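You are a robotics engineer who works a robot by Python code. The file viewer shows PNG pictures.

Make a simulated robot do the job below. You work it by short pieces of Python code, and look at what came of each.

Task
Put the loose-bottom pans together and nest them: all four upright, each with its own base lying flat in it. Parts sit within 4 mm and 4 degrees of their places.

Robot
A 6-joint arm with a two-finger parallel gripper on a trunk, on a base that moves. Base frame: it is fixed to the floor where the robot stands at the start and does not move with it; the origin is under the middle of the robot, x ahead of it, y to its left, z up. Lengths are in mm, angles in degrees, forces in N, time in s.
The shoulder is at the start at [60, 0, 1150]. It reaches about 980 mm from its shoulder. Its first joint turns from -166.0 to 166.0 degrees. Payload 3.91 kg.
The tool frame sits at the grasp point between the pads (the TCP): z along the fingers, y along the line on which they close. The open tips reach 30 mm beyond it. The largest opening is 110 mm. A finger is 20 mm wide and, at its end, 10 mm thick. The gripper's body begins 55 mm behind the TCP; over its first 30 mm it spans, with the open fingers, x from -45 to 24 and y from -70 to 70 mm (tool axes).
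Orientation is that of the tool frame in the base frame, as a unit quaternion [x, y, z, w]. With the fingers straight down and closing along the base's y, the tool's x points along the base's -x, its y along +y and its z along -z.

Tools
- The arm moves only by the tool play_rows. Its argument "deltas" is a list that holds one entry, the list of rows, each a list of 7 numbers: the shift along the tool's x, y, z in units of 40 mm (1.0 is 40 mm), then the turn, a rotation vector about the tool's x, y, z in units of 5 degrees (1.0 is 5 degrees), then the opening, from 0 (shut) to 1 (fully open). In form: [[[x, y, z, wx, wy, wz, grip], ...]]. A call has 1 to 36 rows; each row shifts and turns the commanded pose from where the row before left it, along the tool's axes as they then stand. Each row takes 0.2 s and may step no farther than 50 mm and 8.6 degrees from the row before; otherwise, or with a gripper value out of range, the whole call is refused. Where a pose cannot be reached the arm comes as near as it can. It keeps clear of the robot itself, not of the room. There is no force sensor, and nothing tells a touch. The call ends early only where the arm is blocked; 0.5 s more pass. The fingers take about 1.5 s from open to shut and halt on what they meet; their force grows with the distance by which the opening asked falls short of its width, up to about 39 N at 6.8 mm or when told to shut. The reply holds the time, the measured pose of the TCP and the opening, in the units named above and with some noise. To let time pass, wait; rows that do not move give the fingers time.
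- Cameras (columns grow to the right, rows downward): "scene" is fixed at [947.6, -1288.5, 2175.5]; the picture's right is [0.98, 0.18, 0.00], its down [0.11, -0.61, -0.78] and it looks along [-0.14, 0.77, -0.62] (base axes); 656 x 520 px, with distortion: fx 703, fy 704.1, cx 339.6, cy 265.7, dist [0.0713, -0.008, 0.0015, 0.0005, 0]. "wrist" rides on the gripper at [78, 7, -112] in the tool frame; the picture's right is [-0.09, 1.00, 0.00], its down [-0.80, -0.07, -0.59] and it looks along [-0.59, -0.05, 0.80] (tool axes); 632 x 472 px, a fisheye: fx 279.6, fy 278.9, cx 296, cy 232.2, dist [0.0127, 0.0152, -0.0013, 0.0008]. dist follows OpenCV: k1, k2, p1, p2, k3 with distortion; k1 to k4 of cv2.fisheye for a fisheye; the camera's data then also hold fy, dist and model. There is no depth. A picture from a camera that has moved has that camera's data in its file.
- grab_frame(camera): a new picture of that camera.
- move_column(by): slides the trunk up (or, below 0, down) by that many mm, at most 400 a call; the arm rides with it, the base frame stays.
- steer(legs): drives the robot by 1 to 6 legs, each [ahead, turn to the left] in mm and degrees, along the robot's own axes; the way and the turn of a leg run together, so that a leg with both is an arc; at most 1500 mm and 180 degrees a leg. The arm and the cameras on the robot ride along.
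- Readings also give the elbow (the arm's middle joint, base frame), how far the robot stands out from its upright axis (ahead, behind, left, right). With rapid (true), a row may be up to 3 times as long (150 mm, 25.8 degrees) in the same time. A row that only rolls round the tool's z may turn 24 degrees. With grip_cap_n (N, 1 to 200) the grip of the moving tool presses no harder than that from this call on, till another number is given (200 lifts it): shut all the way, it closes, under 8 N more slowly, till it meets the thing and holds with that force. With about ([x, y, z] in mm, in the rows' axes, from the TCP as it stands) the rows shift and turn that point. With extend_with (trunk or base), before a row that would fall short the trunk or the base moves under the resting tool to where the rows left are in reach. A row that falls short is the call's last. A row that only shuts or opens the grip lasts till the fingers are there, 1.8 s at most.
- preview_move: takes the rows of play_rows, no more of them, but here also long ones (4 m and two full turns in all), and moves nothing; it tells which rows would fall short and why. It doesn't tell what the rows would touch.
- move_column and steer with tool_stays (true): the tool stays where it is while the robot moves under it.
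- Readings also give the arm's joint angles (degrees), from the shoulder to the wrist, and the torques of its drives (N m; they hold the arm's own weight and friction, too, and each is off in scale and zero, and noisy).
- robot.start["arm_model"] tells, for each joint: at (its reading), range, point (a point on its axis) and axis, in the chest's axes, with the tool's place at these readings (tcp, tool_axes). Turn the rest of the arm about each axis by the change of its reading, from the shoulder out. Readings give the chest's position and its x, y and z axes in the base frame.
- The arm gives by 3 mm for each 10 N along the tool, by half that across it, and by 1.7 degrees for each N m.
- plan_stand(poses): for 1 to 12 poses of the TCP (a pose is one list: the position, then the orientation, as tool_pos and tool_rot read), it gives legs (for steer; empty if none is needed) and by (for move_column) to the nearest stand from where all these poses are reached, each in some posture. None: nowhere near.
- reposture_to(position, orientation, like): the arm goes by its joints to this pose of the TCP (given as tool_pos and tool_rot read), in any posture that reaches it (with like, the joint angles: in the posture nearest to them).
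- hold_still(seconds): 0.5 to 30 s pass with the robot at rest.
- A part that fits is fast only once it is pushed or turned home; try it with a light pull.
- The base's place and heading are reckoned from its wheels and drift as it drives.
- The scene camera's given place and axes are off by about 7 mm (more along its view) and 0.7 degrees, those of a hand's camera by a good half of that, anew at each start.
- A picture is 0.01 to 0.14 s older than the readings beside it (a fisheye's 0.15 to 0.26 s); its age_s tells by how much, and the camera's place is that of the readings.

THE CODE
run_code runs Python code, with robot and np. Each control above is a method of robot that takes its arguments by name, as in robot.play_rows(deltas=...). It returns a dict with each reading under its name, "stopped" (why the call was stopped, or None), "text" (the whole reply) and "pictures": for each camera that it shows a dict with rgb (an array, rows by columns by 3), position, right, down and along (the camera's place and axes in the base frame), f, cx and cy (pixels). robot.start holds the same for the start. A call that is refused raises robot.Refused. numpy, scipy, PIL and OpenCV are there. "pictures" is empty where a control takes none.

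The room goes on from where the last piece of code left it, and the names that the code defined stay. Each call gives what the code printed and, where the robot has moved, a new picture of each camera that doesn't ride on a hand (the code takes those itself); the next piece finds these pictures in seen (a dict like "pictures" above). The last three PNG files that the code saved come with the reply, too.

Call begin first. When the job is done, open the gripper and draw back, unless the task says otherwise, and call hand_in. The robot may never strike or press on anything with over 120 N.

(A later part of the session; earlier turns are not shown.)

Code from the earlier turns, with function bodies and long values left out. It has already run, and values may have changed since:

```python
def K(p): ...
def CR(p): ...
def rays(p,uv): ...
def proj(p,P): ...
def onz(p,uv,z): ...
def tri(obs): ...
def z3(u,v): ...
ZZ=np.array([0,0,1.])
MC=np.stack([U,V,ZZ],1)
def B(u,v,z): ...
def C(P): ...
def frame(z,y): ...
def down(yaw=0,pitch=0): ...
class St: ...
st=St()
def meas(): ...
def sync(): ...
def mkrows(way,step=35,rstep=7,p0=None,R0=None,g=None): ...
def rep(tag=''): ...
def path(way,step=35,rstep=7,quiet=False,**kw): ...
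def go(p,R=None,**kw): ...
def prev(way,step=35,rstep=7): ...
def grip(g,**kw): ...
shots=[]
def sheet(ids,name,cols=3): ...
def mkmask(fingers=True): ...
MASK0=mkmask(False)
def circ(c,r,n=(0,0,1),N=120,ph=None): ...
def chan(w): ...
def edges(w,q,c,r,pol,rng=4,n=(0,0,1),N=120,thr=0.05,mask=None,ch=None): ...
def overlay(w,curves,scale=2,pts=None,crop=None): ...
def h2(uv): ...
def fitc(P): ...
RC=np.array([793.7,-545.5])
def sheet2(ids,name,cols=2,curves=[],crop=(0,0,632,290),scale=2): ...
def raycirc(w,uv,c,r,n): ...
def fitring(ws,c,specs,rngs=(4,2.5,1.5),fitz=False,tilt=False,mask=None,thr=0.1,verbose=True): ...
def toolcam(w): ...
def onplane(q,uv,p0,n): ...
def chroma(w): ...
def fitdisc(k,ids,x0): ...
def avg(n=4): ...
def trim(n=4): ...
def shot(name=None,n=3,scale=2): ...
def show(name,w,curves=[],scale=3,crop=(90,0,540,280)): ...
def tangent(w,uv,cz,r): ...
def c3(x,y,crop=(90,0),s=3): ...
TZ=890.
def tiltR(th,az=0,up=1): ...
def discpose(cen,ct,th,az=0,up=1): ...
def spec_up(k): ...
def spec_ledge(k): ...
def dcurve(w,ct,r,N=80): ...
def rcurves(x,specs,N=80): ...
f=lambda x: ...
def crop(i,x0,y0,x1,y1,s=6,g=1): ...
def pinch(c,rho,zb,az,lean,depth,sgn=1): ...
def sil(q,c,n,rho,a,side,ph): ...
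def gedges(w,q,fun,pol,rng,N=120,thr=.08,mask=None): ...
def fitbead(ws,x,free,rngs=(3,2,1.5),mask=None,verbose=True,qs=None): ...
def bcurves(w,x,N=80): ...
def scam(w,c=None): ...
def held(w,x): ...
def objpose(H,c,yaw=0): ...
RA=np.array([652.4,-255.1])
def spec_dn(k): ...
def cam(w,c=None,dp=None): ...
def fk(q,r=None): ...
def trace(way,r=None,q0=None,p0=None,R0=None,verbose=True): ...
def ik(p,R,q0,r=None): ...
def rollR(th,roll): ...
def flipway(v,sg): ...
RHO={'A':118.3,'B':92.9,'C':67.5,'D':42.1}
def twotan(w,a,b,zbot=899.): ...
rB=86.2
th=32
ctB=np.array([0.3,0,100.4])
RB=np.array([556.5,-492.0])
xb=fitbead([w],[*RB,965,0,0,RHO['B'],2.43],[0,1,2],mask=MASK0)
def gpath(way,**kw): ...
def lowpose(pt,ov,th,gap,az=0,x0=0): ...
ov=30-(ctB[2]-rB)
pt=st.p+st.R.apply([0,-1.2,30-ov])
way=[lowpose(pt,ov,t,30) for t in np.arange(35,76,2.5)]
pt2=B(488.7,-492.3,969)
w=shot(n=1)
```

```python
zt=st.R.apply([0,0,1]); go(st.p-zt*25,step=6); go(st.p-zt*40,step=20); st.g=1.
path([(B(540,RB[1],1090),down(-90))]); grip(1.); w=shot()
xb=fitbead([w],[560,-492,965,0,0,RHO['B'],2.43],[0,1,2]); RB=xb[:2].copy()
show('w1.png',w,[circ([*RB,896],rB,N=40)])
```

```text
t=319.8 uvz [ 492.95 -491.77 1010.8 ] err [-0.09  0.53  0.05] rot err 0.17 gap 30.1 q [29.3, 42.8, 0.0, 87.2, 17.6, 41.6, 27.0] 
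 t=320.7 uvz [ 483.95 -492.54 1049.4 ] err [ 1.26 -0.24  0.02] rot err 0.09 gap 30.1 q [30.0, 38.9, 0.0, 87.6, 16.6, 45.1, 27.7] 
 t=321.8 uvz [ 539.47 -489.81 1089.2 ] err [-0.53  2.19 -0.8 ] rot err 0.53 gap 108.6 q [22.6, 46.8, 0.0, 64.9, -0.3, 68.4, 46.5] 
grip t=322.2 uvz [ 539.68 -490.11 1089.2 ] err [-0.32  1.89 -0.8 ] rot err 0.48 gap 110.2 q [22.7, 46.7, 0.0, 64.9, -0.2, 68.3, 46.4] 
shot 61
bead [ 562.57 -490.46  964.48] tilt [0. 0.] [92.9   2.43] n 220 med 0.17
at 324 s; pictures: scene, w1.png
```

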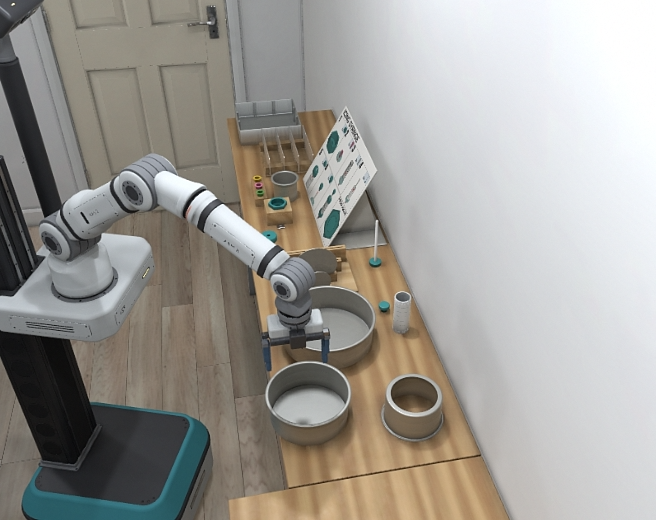

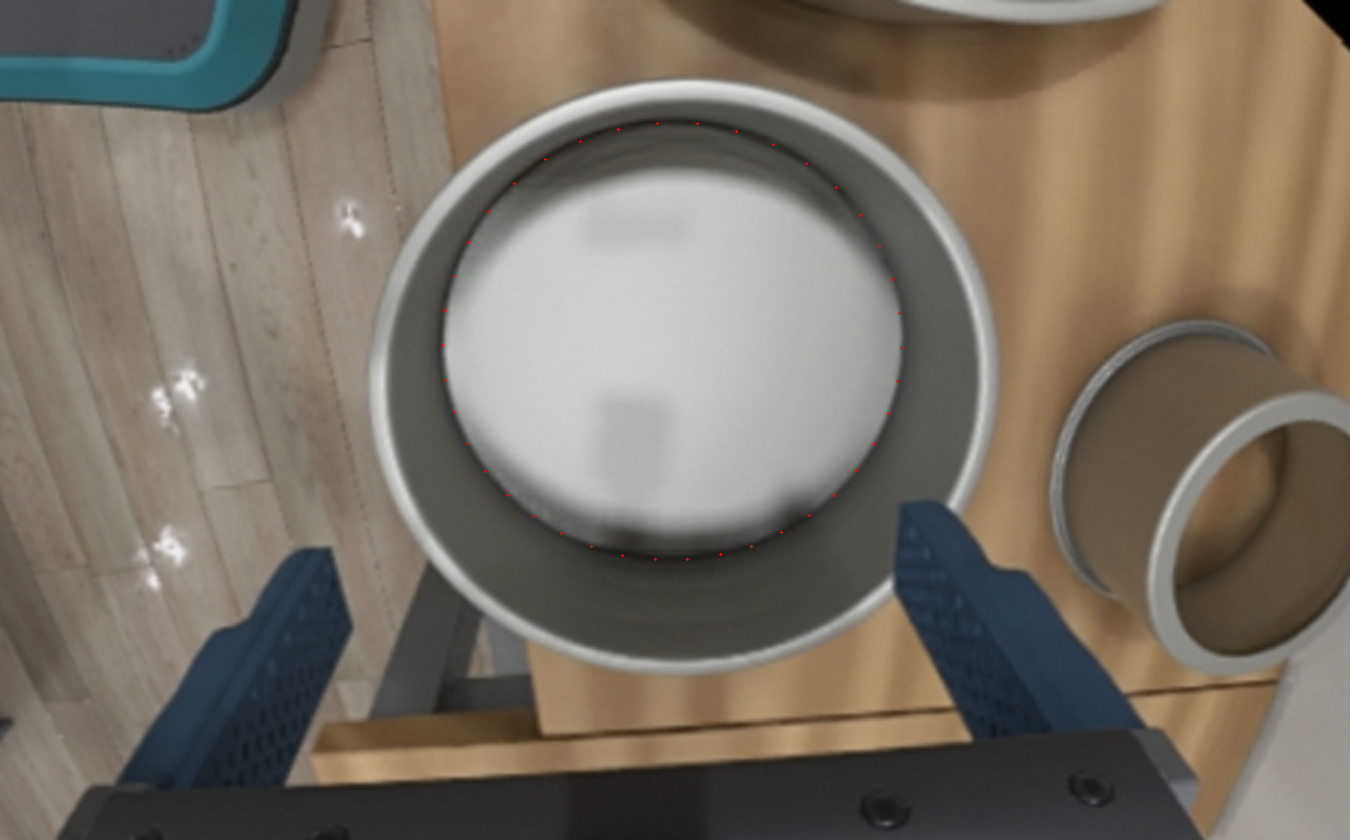

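```python
def scene(): return robot.grab_frame(camera='scene')['pictures']['scene']
pg,Rg=pinch(RB,RHO['B'],965,180,7,28,sgn=-1); zt=Rg.apply([0,0,1]); st.g=0.3
path([(pg-zt*55,Rg)]); grip(0.3); trim(2); go(pg,Rg,step=10); grip(0.0)
go(pg+ZZ*20,Rg,step=4); w=shot(); sc=scene()
xs_=fitbead([sc],[*RB,985,0,0,RHO['B'],2.43],[0,1,2,3,4],rngs=(5,3,2))
xw=fitbead([w,sc],xs_,[0,1,2,3,4],rngs=(8,5,3,2),mask=MASK0)
xw1=fitbead([w],xw,[0,1,2,3,4],rngs=(3,2),mask=MASK0)
show('w1.png',w,bcurves(w,xw),crop=(0,0,632,290),scale=2); rep()
```

```text
t=324.8 uvz [ 461.09 -490.03 1023.4 ] err [-1.63  0.43  1.82] rot err 0.58 gap 39.2 q [29.4, 40.8, 0.0, 87.8, 7.0, 47.1, 34.9] 
grip t=325.2 uvz [ 461.5  -490.08 1023.  ] err [-1.22  0.38  1.42] rot err 0.64 gap 33.5 q [29.4, 40.9, 0.0, 87.6, 6.9, 47.2, 35.1] 
trim [-1.35  0.32  1.52] [-0.25  0.28 -0.52]
 t=328.8 uvz [ 471.58 -489.84  966.3 ] err [ 2.15  0.62 -0.69] rot err 0.34 gap 33.5 q [28.8, 46.6, 0.0, 87.1, 8.1, 42.1, 33.7] 
grip t=329.5 uvz [ 470.19 -490.37  964.2 ] err [ 0.77  0.09 -2.79] rot err 0.11 gap 7.6 q [28.9, 46.6, 0.0, 87.2, 8.2, 42.1, 33.8] 
 t=330.9 uvz [ 471.5  -491.42  985.5 ] err [ 2.07 -0.96 -1.49] rot err 0.53 gap 7.5 q [28.7, 44.8, 0.0, 86.8, 7.3, 44.3, 34.5] 
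shot 62
bead [ 563.25 -487.98  977.53] tilt [3.94 0.54] [92.9   2.43] n 203 med 0.17
bead [ 562.88 -490.29  979.97] tilt [4.15 0.59] [92.9   2.43] n 333 med 0.25
bead [ 563.21 -490.59  978.92] tilt [3.62 0.37] [92.9   2.43] n 122 med 0.31
 t=332.4 uvz [ 471.3  -491.66  985.3 ] err [ 1.87 -1.2  -1.69] rot err 0.41 gap 7.8 q [28.8, 44.7, 0.0, 87.2, 7.8, 43.7, 34.0]
at 332 s; pictures: scene, w1.png
```

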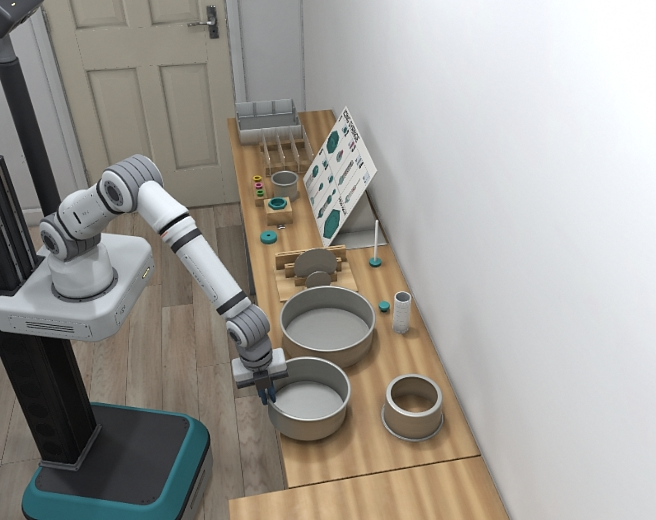

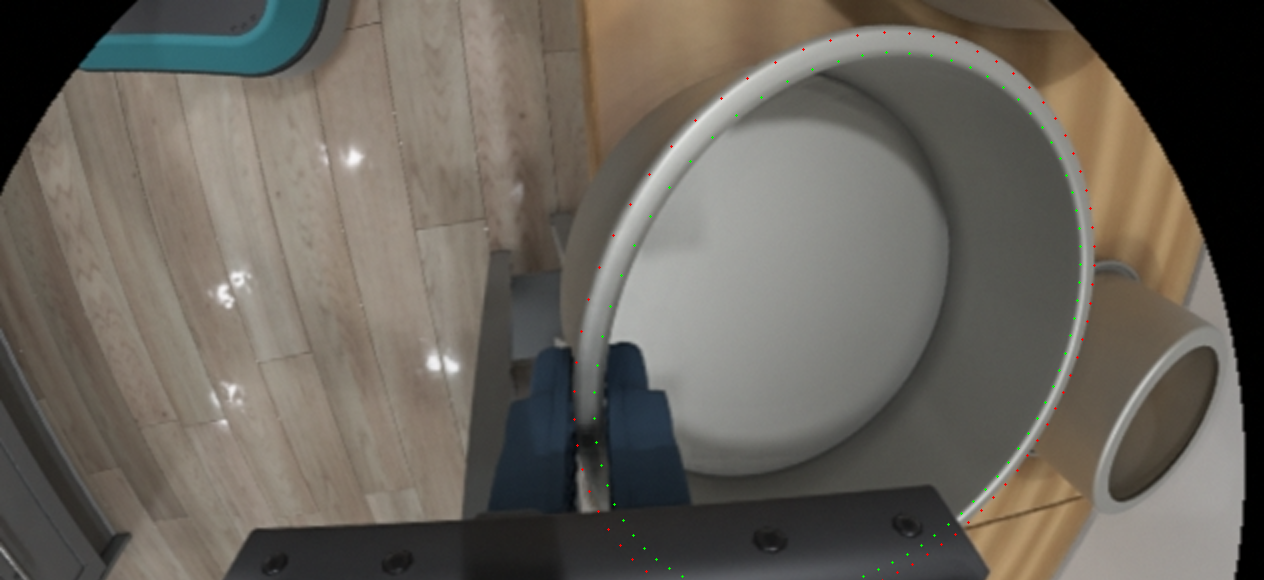

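```python
HB=held(w,xw)
way=[objpose(HB,(563,-490,1000)),objpose(HB,(563,-490,1075)),objpose(HB,(*RA,1075))]
trace(way); path(way,step=14,rstep=2); go(*objpose(HB,(*RA,1000)),step=8); trim(2)
def both(k,zk,ko,co,zo):
    w=shot(); sc=scene()
    xa=fitbead([sc],[*co,zk,0,0,RHO[k],2.43],[0,1,2,3,4],rngs=(3,2))
    xi=fitbead([w,sc],xa,[0,1,2,3,4],rngs=(5,3,2),mask=MASK0)
    xo=fitbead([w,sc],[*co,zo,0,0,RHO[ko],2.43],[0,1,2],rngs=(3,2),mask=MASK0)
    show('w1.png',w,bcurves(w,xi)+bcurves(w,xo),crop=(0,0,632,290),scale=2); return w,xi,xo
w,xi,xo=both('B',1000,'A',RA,965)
```

```text
[ 471. -491.  999.] [30. 43.  0. 89. 13. 43. 29.] margin 58 dq 5 wrist [ 432. -493. 1200.]
[ 471. -491. 1074.] [30. 37.  0. 86. 11. 51. 32.] margin 59 dq 3 wrist [ 432. -493. 1275.]
[ 561. -256. 1074.] [  5.  27.   0. 104.   8.  40.  57.] margin 43 dq 4 wrist [ 522. -258. 1275.]
 t=338.2 uvz [ 562.36 -258.19 1073.6 ] err [ 1.56 -1.75 -0.06] rot err 0.44 gap 7.8 q [5.7, 27.5, 0.0, 103.1, 8.6, 40.2, 56.0] 
 t=341.2 uvz [ 562.2  -256.41  999.4 ] err [1.4  0.03 0.74] rot err 0.44 gap 7.8 q [5.5, 34.2, 0.0, 105.8, 10.9, 30.9, 53.5] 
trim [1.4  0.03 0.74] [0.07 0.07 0.43]
shot 63
bead [ 651.4  -258.2  1000.05] tilt [0.55 0.29] [92.9   2.43] n 209 med 0.21
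bead [ 652.66 -255.35  997.76] tilt [-0.53 -0.04] [92.9   2.43] n 312 med 0.3
bead [ 653.31 -255.12  964.92] tilt [0. 0.] [118.3    2.43] n 204 med 0.26
at 344 s; pictures: scene, w1.png
```

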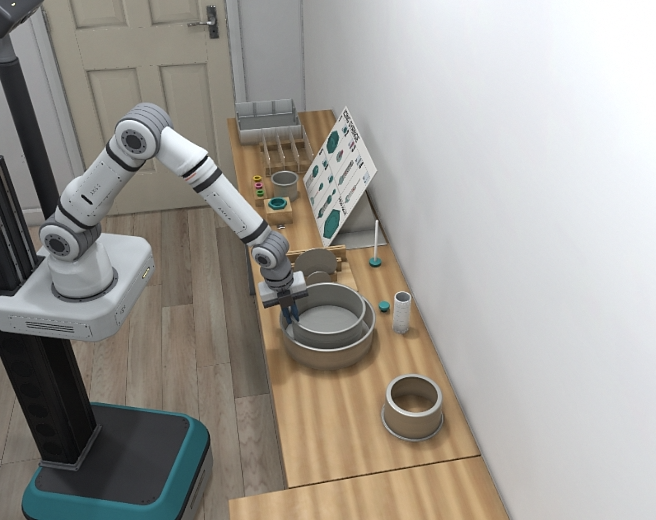

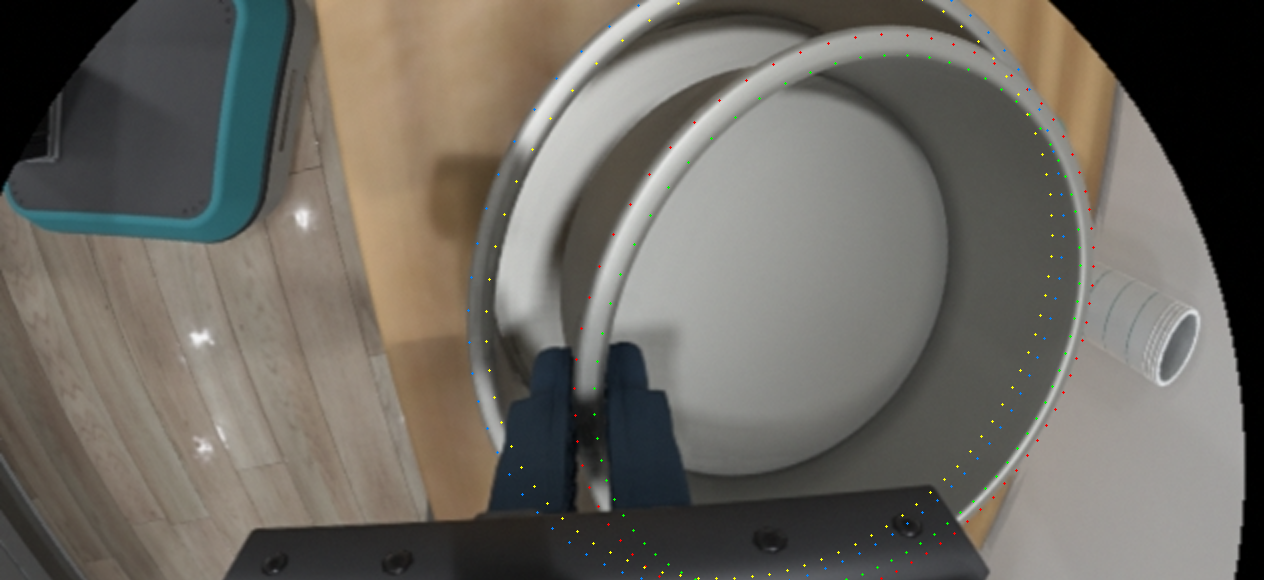

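```python
go(*objpose(HB,(RA[0]+.4,RA[1],976)),step=5); trim(2)
for z in (972,969.5):
    go(*objpose(HB,(RA[0]+.4,RA[1],z)),step=2); print(st.r['joint torques'])
grip(0.135); zt=st.R.apply([0,0,1]); go(st.p-zt*40,step=6); go(st.p-zt*30,step=20); st.g=1
path([(B(640,-275,1110),down(-90,-8))]); grip(1); w1=shot()
xo=fitbead([w1],[*RA,965,0,0,RHO['A'],2.43],[0,1,2]); xi=fitbead([w1],[*RA,970,0,0,RHO['B'],2.43],[0,1,2])
show('w1.png',w1,bcurves(w1,xo)+bcurves(w1,xi)+[circ([*xi[:2],901],rB,N=40)])
```

```text
t=345.7 uvz [ 560.91 -255.05  974.5 ] err [-0.29  1.39 -0.16] rot err 0.13 gap 7.8 q [5.4, 36.6, 0.0, 106.4, 11.6, 27.9, 53.1] 
trim [-0.2   1.36 -0.16] [0.02 0.01 0.01]
 t=347.9 uvz [ 559.04 -258.18  969.5 ] err [-2.17 -1.74 -1.16] rot err 0.17 gap 7.8 q [5.6, 37.1, 0.0, 106.3, 11.7, 27.5, 52.8] 
[-0.14, -23.33, 0.66, -7.37, 0.26, -0.71, -0.14]
 t=348.5 uvz [ 560.77 -258.43  968.6 ] err [-0.44 -1.99  0.44] rot err 0.28 gap 7.8 q [5.7, 37.2, 0.0, 106.4, 12.3, 27.3, 52.1] 
[0.02, -22.36, 0.83, -6.8, 0.18, -0.63, -0.13]
grip t=350.1 uvz [ 561.42 -256.21  968.1 ] err [ 0.22  0.23 -0.06] rot err 0.26 gap 14.5 q [5.4, 37.3, 0.0, 106.4, 11.2, 26.9, 53.2] 
 t=351.9 uvz [ 552.82 -256.5  1006.  ] err [-0.76  0.23 -1.43] rot err 0.26 gap 14.5 q [5.9, 32.6, 0.0, 107.4, 10.2, 30.7, 54.1] 
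 t=352.8 uvz [ 545.57 -257.74 1035.5 ] err [-2.3  -0.79 -1.38] rot err 0.26 gap 14.5 q [6.2, 29.1, 0.0, 107.7, 9.4, 33.8, 54.7] 
 t=354.0 uvz [ 638.99 -274.8  1108.5 ] err [-1.01  0.2  -1.5 ] rot err 0.49 gap 104.4 q [4.4, 41.3, 0.0, 72.3, 7.7, 69.7, 61.3] 
grip t=354.4 uvz [ 639.25 -274.68 1108.4 ] err [-0.75  0.32 -1.6 ] rot err 0.31 gap 110.1 q [4.4, 41.4, 0.0, 72.4, 7.7, 69.7, 61.4] 
shot 64
bead [ 652.98 -255.55  965.44] tilt [0. 0.] [118.3    2.43] n 220 med 0.11
bead [ 653.24 -255.68  970.39] tilt [0. 0.] [92.9   2.43] n 230 med 0.37
at 356 s; pictures: scene, w1.png
```

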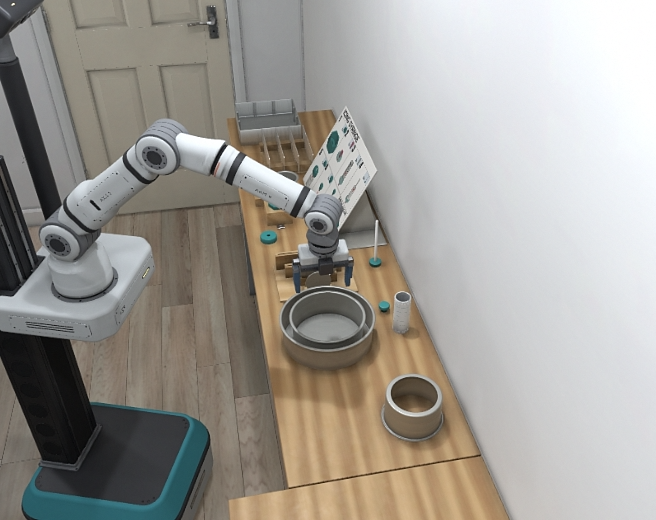

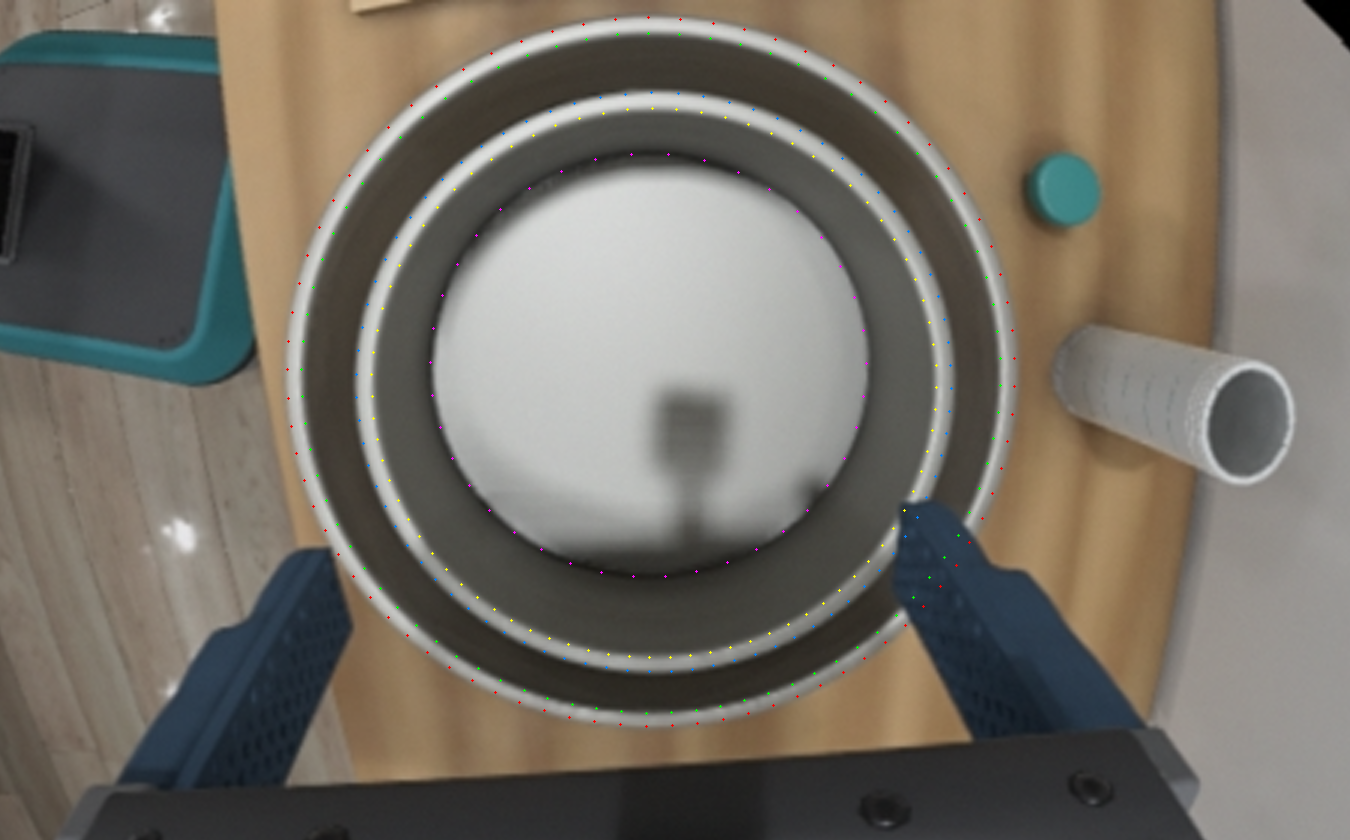

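```python
RA=np.array([652.6,-255.3])
path([(B(520,-330,1150),down(-90,0))])
st.r=robot.steer(legs=[[125,0]]); print(st.r['text']); st.r=robot.hold_still(seconds=1); sync()
path([(B(640,-275,1110),down(-90,-8))]); w1=shot()
xo=fitbead([w1],[*RA,965,0,0,RHO['A'],2.43],[0,1,2],rngs=(5,3,2,1.5))
path([(B(720,-490,1080),down(-60,12))]); w2=shot()
xC=fitring([w2],[*RC,TZ],spec_dn('C'),fitz=True,rngs=(6,4,2.5,1.5))
show('w1.png',w2,rcurves(xC,spec_dn('C'))+[np.array([B(490,v_,TZ) for v_ in range(-660,-300,10)])],crop=(0,0,632,290),scale=2)
```

```text
t=357.3 uvz [ 517.64 -328.74 1148.7 ] err [-2.36  1.26 -1.3 ] rot err 0.12 gap 110.1 q [12.3, 26.0, 0.0, 91.9, 0.0, 62.1, 56.3] 
clock: 358.7
tool_pos: [729.9, -116.7, 1147.9]
tool_rot: [0.563, 0.826, -0.001, 0.0]
finger_gap: 110.1
joint angles: [12.3, 25.9, 0.0, 92.0, 0.0, 62.1, 56.4]
joint torques: [0.15, -20.39, 0.62, -7.98, 0.06, -0.02, -0.11]
elbow: [390.0, -44.0, 1494.1]
trunk travel left (down, up): [-575.0, 35.0]
robot x, y, heading: [128.1, -0.4, 0.2]
stands out: [672.0, 260.0, 263.0, 263.0]
chest position: [128.5, 1.4, 1150.6]
chest axes: [[1.0, 0.0013, -0.0013], [-0.0013, 1.0, 0.0], [0.0013, 0.0, 1.0]]
 t=361.0 uvz [ 640.57 -272.41 1110.7 ] err [0.57 2.59 0.7 ] rot err 0.22 gap 110.1 q [5.3, 24.3, 0.0, 101.4, 8.4, 58.4, 58.7] 
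shot 65
bead [ 654.75 -254.41  964.73] tilt [0. 0.] [118.3    2.43] n 221 med 0.13
 t=364.3 uvz [ 722.17 -490.63 1079.4 ] err [ 2.17 -0.63 -0.6 ] rot err 0.41 gap 110.1 q [14.9, 44.0, 0.0, 72.4, -5.9, 53.0, 27.0] 
shot 66
ring [ 796.52 -544.94  890.02] tilt [0. 0.] n 178 med 0.14
at 366 s; pictures: scene, w1.png
```

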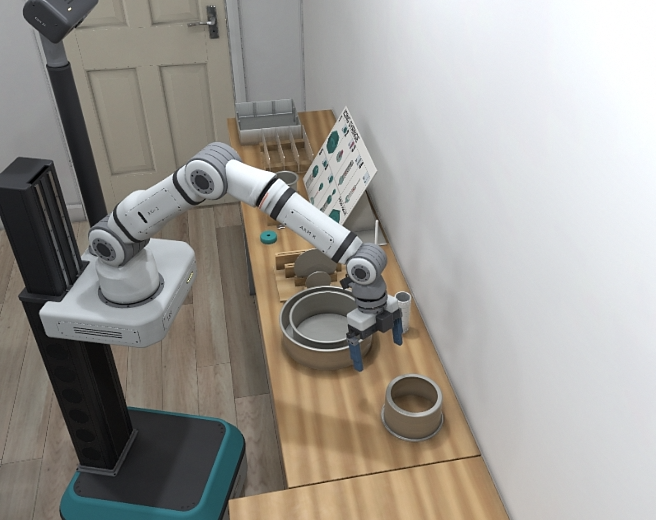

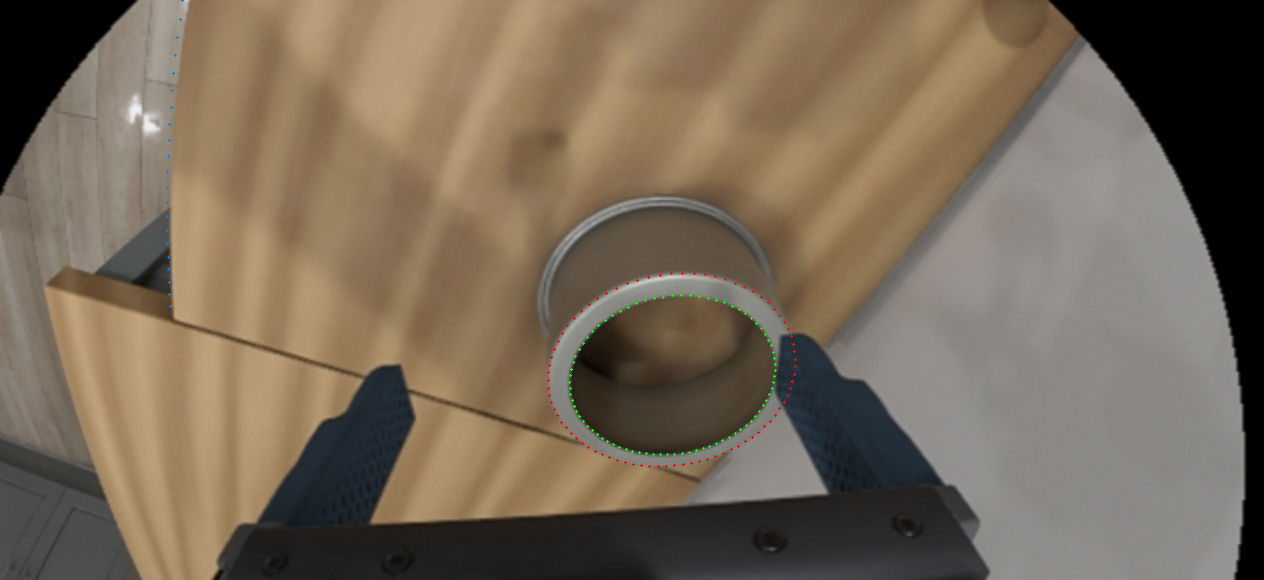

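```python
DR=np.array([2.2,0.8,0]); scam0=scam
def scam(w,c=None):
    q=scam0(w,c); q['position']=q['position']+MC@DR; return q
RA=RA+DR[:2]; RC=xC[:2].copy(); UE=492.5
dest=np.array([532.,-510]); v=dest[1]
pg,Rg=pinch(RC,57.2,964,165,-2.7,30,sgn=-1); zt=Rg.apply([0,0,1]); d=B(*(dest-RC),0)
appr=[(B(420,v,1090),tiltR(45,0,1)),(B(410,v,1000),tiltR(0,0,1)),(B(410,v,929),tiltR(0,0,1))]
trace([(pg-zt*55,Rg),(pg,Rg),(pg+d+ZZ*12,Rg),(B(510,v,1090),down(-90))]+appr+[(B(458,v,929),tiltR(0,0,1))]+flipway(v,1))
st.g=0.33
path([(pg-zt*55,Rg)]); grip(0.33); trim(2); go(pg,Rg,step=10); grip(0.0)
go(pg+ZZ*14,Rg,step=4); w=shot(); sc=scene()
x=fitring([sc],[*RC,TZ+14],spec_dn('C'),fitz=True,tilt=True)
x=fitring([w,sc],x,spec_dn('C'),fitz=True,tilt=True,mask=MASK0)
show('w1.png',w,rcurves(x,spec_dn('C')),crop=(0,0,632,290),scale=2)
```

```text
[ 744. -531. 1019.] [17. 64.  0. 42. -1. 76. 66.] margin 39 dq 6 wrist [ 753. -533. 1224.]
[ 741. -530.  964.] [18. 67.  0. 45. -1. 71. 67.] margin 42 dq 3 wrist [ 750. -533. 1169.]
[ 477. -495.  976.] [ 33.  37.   0. 104.  -3.  41.  53.] margin 43 dq 12 wrist [ 486. -498. 1181.]
[ 510. -510. 1090.] [31. 30.  0. 96.  0. 55. 37.] margin 44 dq 4 wrist [ 510. -510. 1295.]
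[ 420. -510. 1090.] [ 56.  24.   0. 118.  66.  49. -37.] margin 29 dq 12 wrist [ 275. -510. 1235.]
[ 410. -510. 1000.] [ 65.  53.   0. 117.  94.  89. -80.] margin 26 dq 10 wrist [ 205. -510. 1000.]
[ 410. -510.  929.] [ 65.  64.   0. 112.  94.  90. -85.] margin 25 dq 3 wrist [ 205. -510.  929.]
[ 458. -510.  929.] [ 59.  64.   0. 111. 100.  89. -85.] margin 26 dq 3 wrist [ 253. -510.  929.]
[ 456. -510. 1120.] [ 59.  37.   0. 120.  99.  86. -68.] margin 26 dq 5 wrist [ 251. -510. 1120.]
[ 490. -510. 1200.] [ 48.  16.   0. 108.  57.  52. -14.] margin 27 dq 11 wrist [ 345. -510. 1345.]
[ 510. -510. 1220.] [39. 17.  0. 97. 26. 56. 61.] margin 39 dq 10 wrist [ 423. -510. 1406.]
[ 510. -510. 1220.] [ 38.  18.   0.  95.  20.  58. 112.] margin 50 dq 7 wrist [ 440. -510. 1413.]
[ 510. -510. 1220.] [ 41.  17.   0.  99.  33.  54. 145.] margin 27 dq 5 wrist [ 407. -510. 1397.]
[ 490. -510. 1200.] [ 50.  17.   0. 112.  70.  56. 153.] margin 19 dq 5 wrist [ 322. -510. 1318.]
[ 456. -510. 1120.] [ 59.  37.   0. 120.  99.  86. 112.] margin 27 dq 11 wrist [ 251. -510. 1120.]
[ 456. -510.  950.] [ 59.  61.   0. 112. 100.  89.  97.] margin 26 dq 5 wrist [ 251. -510.  950.]
 t=367.5 uvz [ 744.48 -530.73 1018.  ] err [ 0.7   0.07 -0.94] rot err 0.39 gap 36.2 q [17.4, 64.4, 0.0, 41.6, -1.2, 76.8, 66.9] 
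grip t=367.8 uvz [ 744.2  -530.62 1018.2 ] err [ 0.42  0.18 -0.74] rot err 0.22 gap 36.2 q [17.4, 64.4, 0.0, 41.7, -1.3, 76.6, 66.8] 
trim [ 0.33  0.22 -0.64] [-0.1   0.27  0.01]
 t=371.1 uvz [ 741.48 -529.88  962.9 ] err [ 0.21  0.25 -1.1 ] rot err 0.13 gap 36.2 q [17.5, 66.8, 0.0, 45.4, -1.1, 70.1, 66.6] 
grip t=372.1 uvz [ 741.5  -529.57  963.2 ] err [ 0.22  0.57 -0.8 ] rot err 0.43 gap 12.4 q [17.6, 66.9, 0.0, 45.1, -0.9, 70.5, 66.5] 
 t=373.4 uvz [ 742.93 -530.02  978.  ] err [1.66 0.11 0.  ] rot err 0.28 gap 12.4 q [17.5, 65.7, 0.0, 45.2, -0.9, 71.6, 66.5] 
shot 67
ring [ 800.02 -541.31  900.92] tilt [-0.75  0.25] n 193 med 0.2
ring [ 799.69 -543.52  903.1 ] tilt [-0.93  0.5 ] n 217 med 0.19
at 375 s; pictures: scene, w1.png
```

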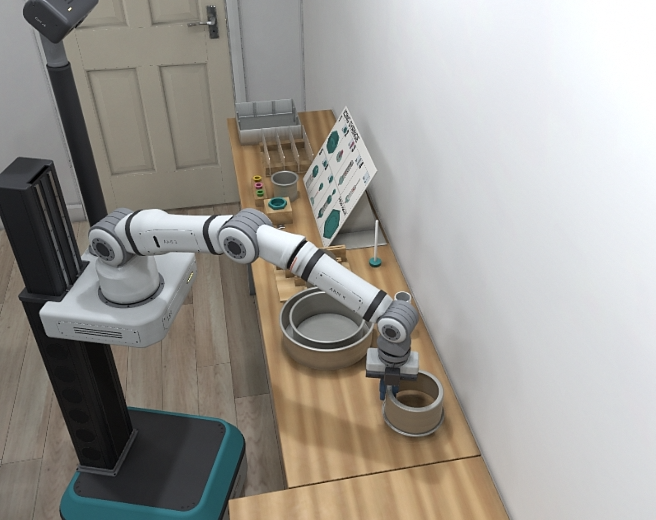

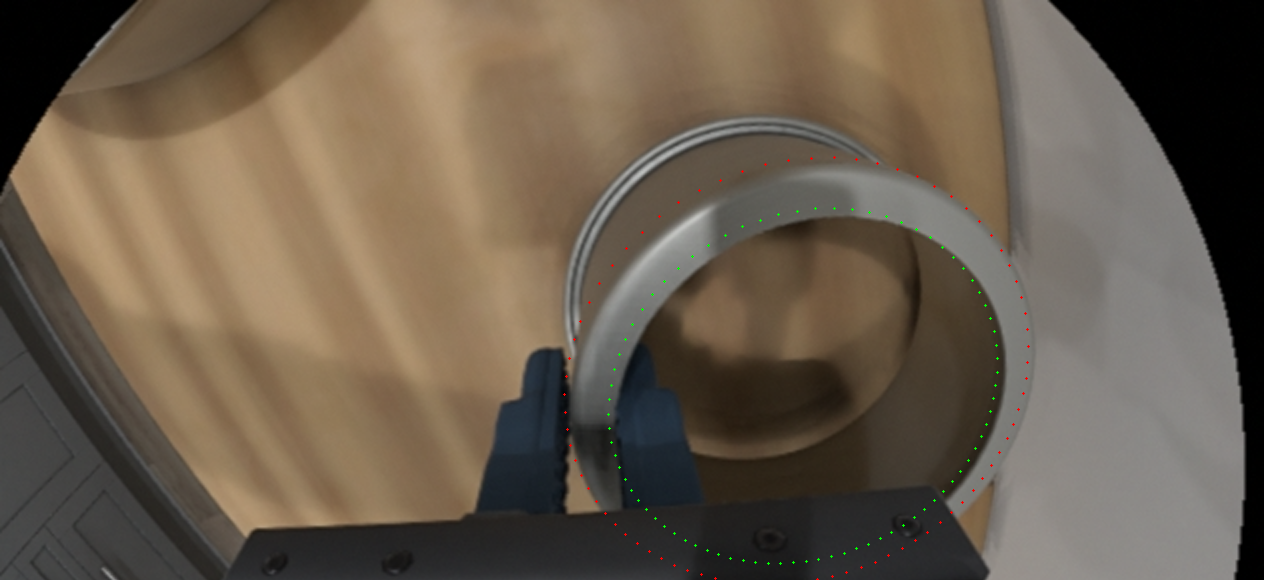

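```python
x=fitring([w],[799,-545.5,904],spec_dn('C'),rngs=(8,5,3,2),fitz=True,mask=MASK0)
d=B(*(dest-(x[:2]-np.array([1.6,0]))),0)
go(pg+d+ZZ*14,Rg,step=15); trim(2); go(pg+d-ZZ*0.8,Rg,step=3); grip(0.3); go(st.p-zt*70,step=12); st.g=1
path([(B(510,v,1080),down(-90,0))]); grip(1); w2=shot()
xC=fitring([w2],[*dest,TZ],spec_dn('C'),fitz=True,rngs=(6,4,2.5,1.5)); RC=xC[:2].copy()
show('w1.png',w2,rcurves(xC,spec_dn('C'))+[np.array([B(UE,v_,891) for v_ in range(-660,-300,10)])])
```

```text
ring [ 800.32 -544.57  904.94] tilt [0. 0.] n 91 med 0.25
 t=379.0 uvz [ 475.04 -492.81  976.  ] err [ 0.48  2.76 -2.  ] rot err 0.33 gap 12.3 q [32.9, 36.5, 0.0, 105.0, -2.3, 40.7, 52.6] 
trim [ 0.47  2.87 -1.9 ] [ 0.31 -0.04 -0.08]
 t=381.9 uvz [ 473.14 -498.19  963.1 ] err [-1.41 -2.62 -0.1 ] rot err 0.37 gap 12.4 q [33.2, 38.1, 0.0, 104.9, -2.6, 38.7, 52.6] 
grip t=382.6 uvz [ 473.42 -498.3   962.8 ] err [-1.13 -2.73 -0.4 ] rot err 0.39 gap 33.5 q [33.2, 38.2, 0.0, 104.8, -2.6, 38.8, 52.5] 
 t=384.3 uvz [ 476.73 -500.56 1033.7 ] err [-1.01 -4.14  0.58] rot err 0.20 gap 33.5 q [33.1, 31.7, 0.0, 102.7, -2.2, 47.4, 52.1] 
 t=385.4 uvz [ 508.56 -511.42 1081.7 ] err [-1.44 -1.42  1.7 ] rot err 0.42 gap 108.0 q [31.7, 30.2, 0.0, 96.4, 0.0, 53.0, 36.7] 
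grip t=385.7 uvz [ 508.33 -511.44 1081.6 ] err [-1.67 -1.44  1.6 ] rot err 0.40 gap 110.1 q [31.7, 30.2, 0.0, 96.4, 0.0, 53.0, 36.8] 
shot 68
ring [ 530.79 -513.07  889.6 ] tilt [0. 0.] n 237 med 0.44
at 387 s; pictures: scene, w1.png
```

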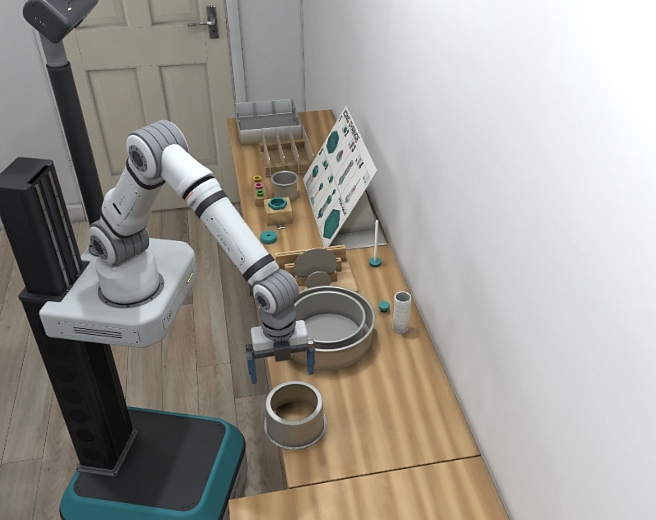

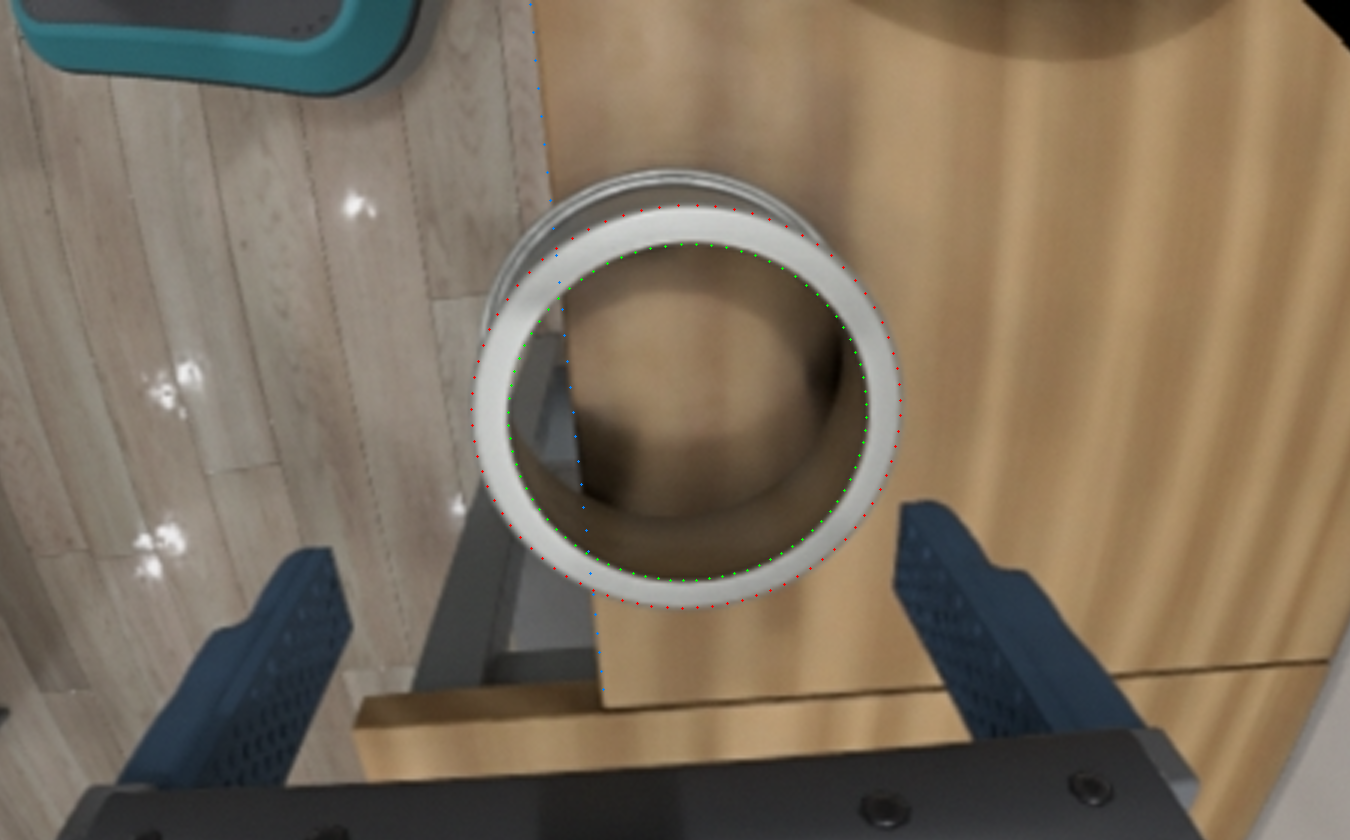

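```python
v=RC[1]
appr=[(B(410,v,1090),tiltR(45,0,1)),(B(395,v,1000),tiltR(0,0,1)),(B(395,v,929),tiltR(0,0,1))]
path(appr); trim(2); go(B(440,v,929),step=10); trim(2)
w=shot(); xq=fitring([w],[*RC,TZ],spec_dn('C'),rngs=(2,1.5))
show('w1.png',w,rcurves([*RC,TZ],spec_dn('C'))+[np.array([B(UE,v_,891) for v_ in range(-660,-300,10)])],crop=(0,0,632,290),scale=2)
go(B(457,v,928.7),step=4); grip(0.78); grip(0.0,grip_cap_n=15); grip(0.0,grip_cap_n=200)
go(B(457,v,960),step=4); w=shot(); show('w2.png',w,crop=(0,0,632,290),scale=2); iC=len(shots)-1
```

```text
t=391.2 uvz [ 395.28 -514.61  928.1 ] err [ 0.28 -1.54 -0.9 ] rot err 0.29 gap 110.1 q [66.7, 63.8, 0.0, 110.9, 92.0, 90.1, -84.8] 
trim [ 0.34 -1.67 -0.85] [-0.2  -0.14 -0.02]
 t=394.1 uvz [ 439.99 -513.44  930.  ] err [-0.01 -0.37  1.  ] rot err 0.24 gap 110.1 q [61.0, 63.6, 0.0, 110.7, 97.6, 89.5, -84.4] 
trim [-0.32 -0.36  1.1 ] [-0.2  -0.14 -0.02]
shot 69
ring [ 525.51 -511.58  890.  ] tilt [0. 0.] n 30 med 0.47
 t=398.5 uvz [ 456.73 -511.84  929.3 ] err [-0.27  1.23  0.6 ] rot err 0.30 gap 110.1 q [58.9, 63.5, 0.0, 110.5, 99.7, 88.7, -84.0] 
grip t=399.2 uvz [ 456.81 -512.19  928.9 ] err [-0.19  0.88  0.2 ] rot err 0.33 gap 85.9 q [58.8, 63.6, 0.0, 110.3, 99.7, 88.8, -83.8] 
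grip t=400.4 uvz [ 457.05 -512.39  928.9 ] err [0.05 0.67 0.2 ] rot err 0.41 gap 76.1 q [58.8, 63.6, 0.0, 110.3, 99.7, 88.6, -83.7] 
grip t=400.8 uvz [ 455.55 -513.2   928.3 ] err [-1.45 -0.13 -0.4 ] rot err 0.41 gap 75.8 q [58.9, 63.6, 0.0, 110.4, 99.6, 88.7, -83.8] 
 t=402.9 uvz [ 455.05 -513.65  960.6 ] err [-1.95 -0.58  0.6 ] rot err 0.41 gap 75.8 q [58.9, 59.1, 0.0, 112.9, 99.6, 88.4, -81.9] 
shot 70
at 404 s; pictures: scene, w1.png, w2.png
```

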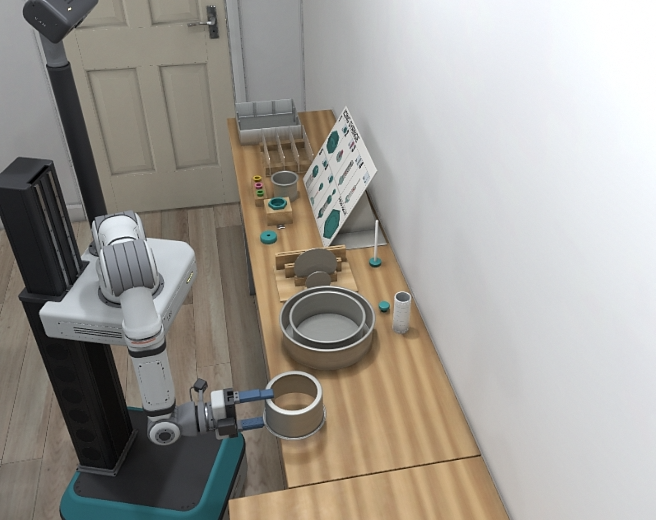

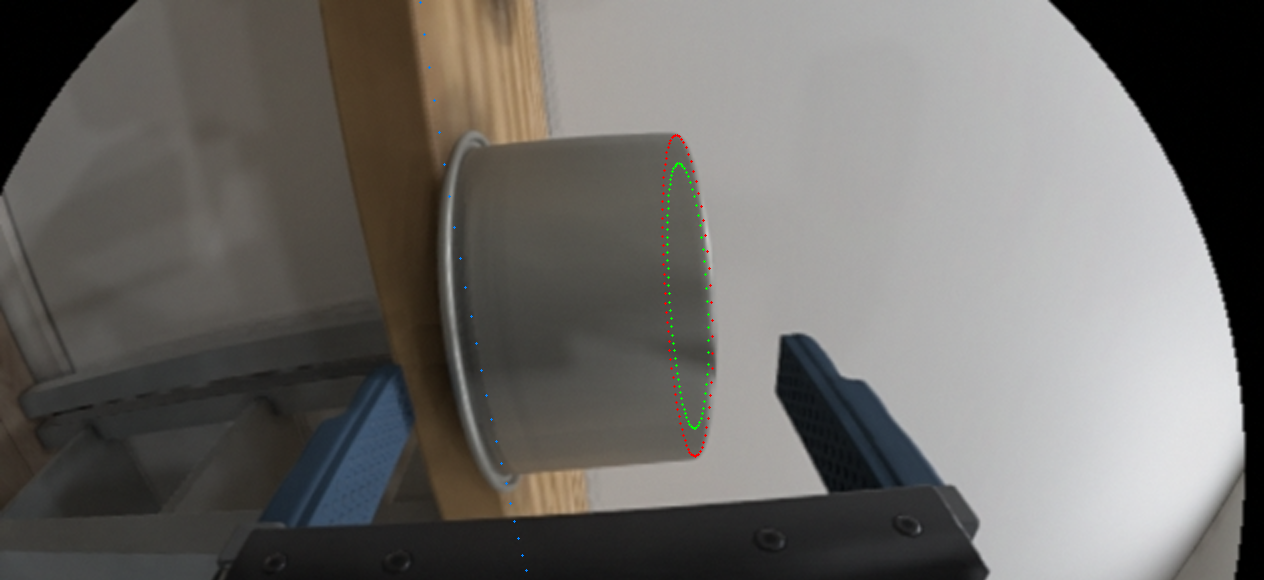

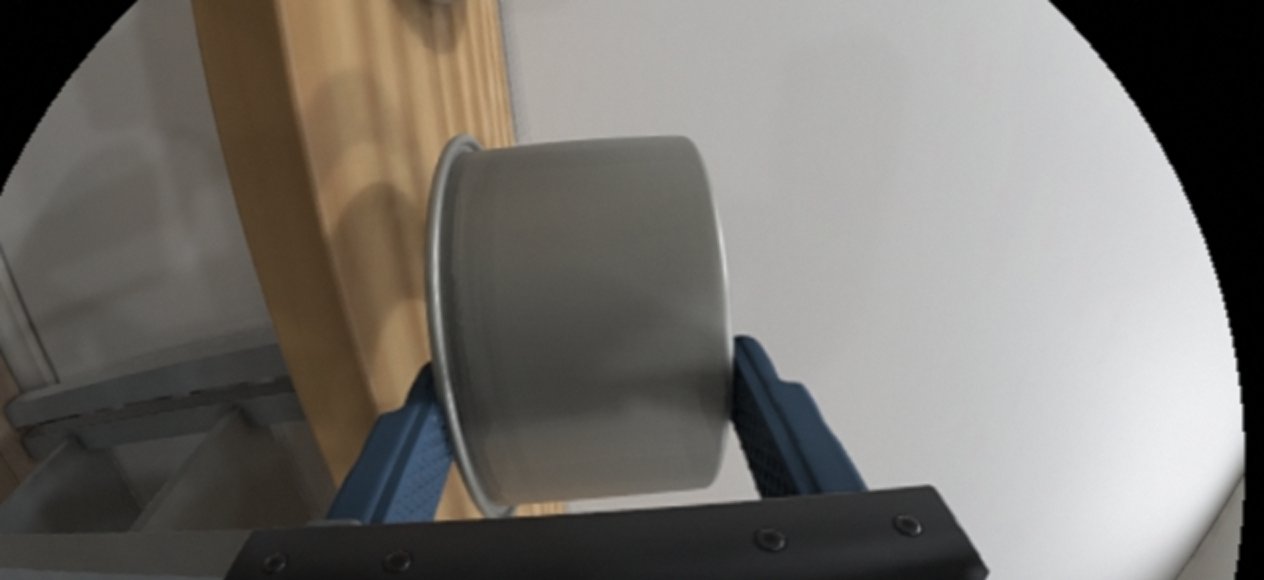

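```python
fw=flipway(v,1)
path(fw[:7],step=20,rstep=4); go(B(457,v,950),step=15); trim(2); w=shot(n=1); rep()
x=fitbead([scene()],[531,v,986,0,0,RHO['C'],2.43],[0,1,2,3,4],rngs=(4,3,2))
sheet2([iC,len(shots)-1],'w1.png',1)
```

```text
t=421.7 uvz [ 455.43 -513.8  1119.5 ] err [-0.57 -0.73 -0.5 ] rot err 0.44 gap 75.8 q [59.1, 37.2, 0.0, 119.4, 98.5, 85.9, 113.5] 
 t=424.4 uvz [ 456.9  -512.23  949.7 ] err [-0.1   0.84 -0.3 ] rot err 0.59 gap 75.8 q [58.9, 60.6, 0.0, 112.2, 99.4, 88.4, 97.6] 
trim [-0.21  1.1   0.05] [0.38 0.45 0.21]
shot 71
 t=426.5 uvz [ 456.16 -513.01  949.8 ] err [-0.84  0.06 -0.2 ] rot err 0.41 gap 75.8 q [58.8, 60.9, 0.0, 112.1, 100.1, 89.1, 97.1] 
bead [ 530.36 -508.56  983.56] tilt [-0.37 -0.37] [67.5   2.43] n 229 med 0.13
at 426 s; pictures: scene, w1.png
```

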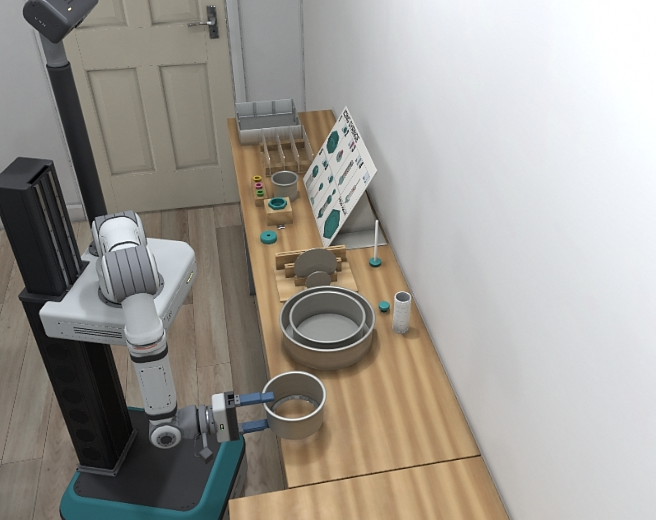

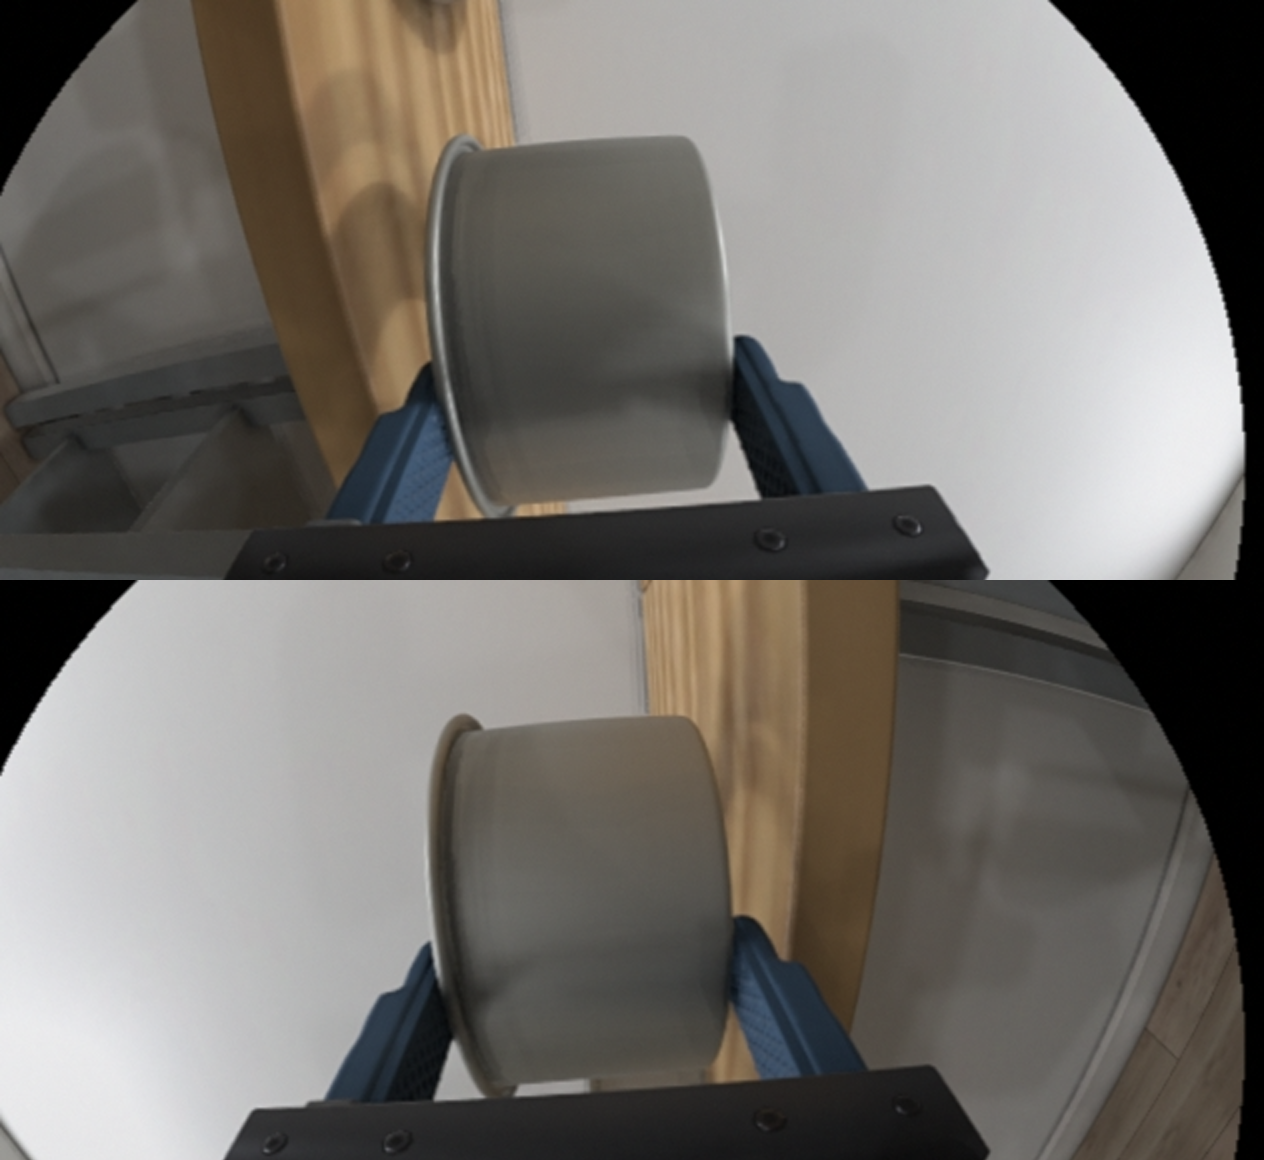

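```python
go(B(457.5,v,934),step=4)
for z in (930,927.7):
    go(B(457.5,v,z),step=2); print(st.r['joint torques'])
grip(0.8); grip(1.0); go(B(390,v,928),step=10)
way=[(B(390,v,1080),rollR(0,180)),(B(420,v,1120),rollR(25,90)),(B(460,v,1120),rollR(45,0)),(B(510,v,1080),down(-90))]
path(way); w1=shot()
xb=fitbead([w1],[531,v,965,0,0,RHO['C'],2.43],[0,1,2]); RC=xb[:2].copy()
xl=fitring([w1],[*RC,TZ],spec_ledge('C'),fitz=True)
show('w1.png',w1,bcurves(w1,xb)+rcurves(xl,spec_ledge('C')))
```

```text
t=427.7 uvz [ 458.2  -514.13  933.2 ] err [ 0.7  -1.06 -0.8 ] rot err 0.55 gap 75.8 q [58.7, 63.3, 0.0, 110.7, 100.2, 89.3, 96.2] 
 t=428.5 uvz [ 455.84 -513.85  929.5 ] err [-1.66 -0.78 -0.5 ] rot err 0.46 gap 75.8 q [58.8, 63.8, 0.0, 110.4, 100.1, 89.3, 96.0] 
[0.05, -23.58, 0.82, -2.34, 0.16, 1.62, -0.13]
 t=429.1 uvz [ 456.18 -513.24  928.3 ] err [-1.32 -0.17  0.6 ] rot err 0.46 gap 75.8 q [58.7, 64.0, 0.0, 110.3, 100.3, 89.4, 95.8] 
[0.1, -23.77, 0.73, -1.7, 0.25, 1.5, -0.07]
grip t=429.9 uvz [ 456.28 -513.27  928.1 ] err [-1.22 -0.2   0.4 ] rot err 0.46 gap 87.8 q [58.7, 64.1, 0.0, 110.2, 100.3, 89.4, 95.8] 
grip t=430.7 uvz [ 456.33 -513.4   927.8 ] err [-1.17 -0.33  0.1 ] rot err 0.46 gap 110.0 q [58.7, 64.1, 0.0, 110.2, 100.3, 89.4, 95.8] 
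 t=432.6 uvz [ 391.16 -512.24  928.6 ] err [1.16 0.83 0.6 ] rot err 0.46 gap 110.0 q [67.3, 63.8, 0.0, 111.4, 91.6, 90.2, 95.1] 
 t=441.5 uvz [ 508.37 -513.28 1081.5 ] err [-1.63 -0.21  1.5 ] rot err 0.17 gap 110.0 q [31.9, 30.5, 0.0, 95.8, 0.3, 53.4, 36.7] 
shot 72
bead [ 531.73 -511.8   964.94] tilt [0. 0.] [67.5   2.43] n 239 med 0.17
ring [ 532.11 -511.5   891.33] tilt [0. 0.] n 212 med 0.19
at 443 s; pictures: scene, w1.png
```

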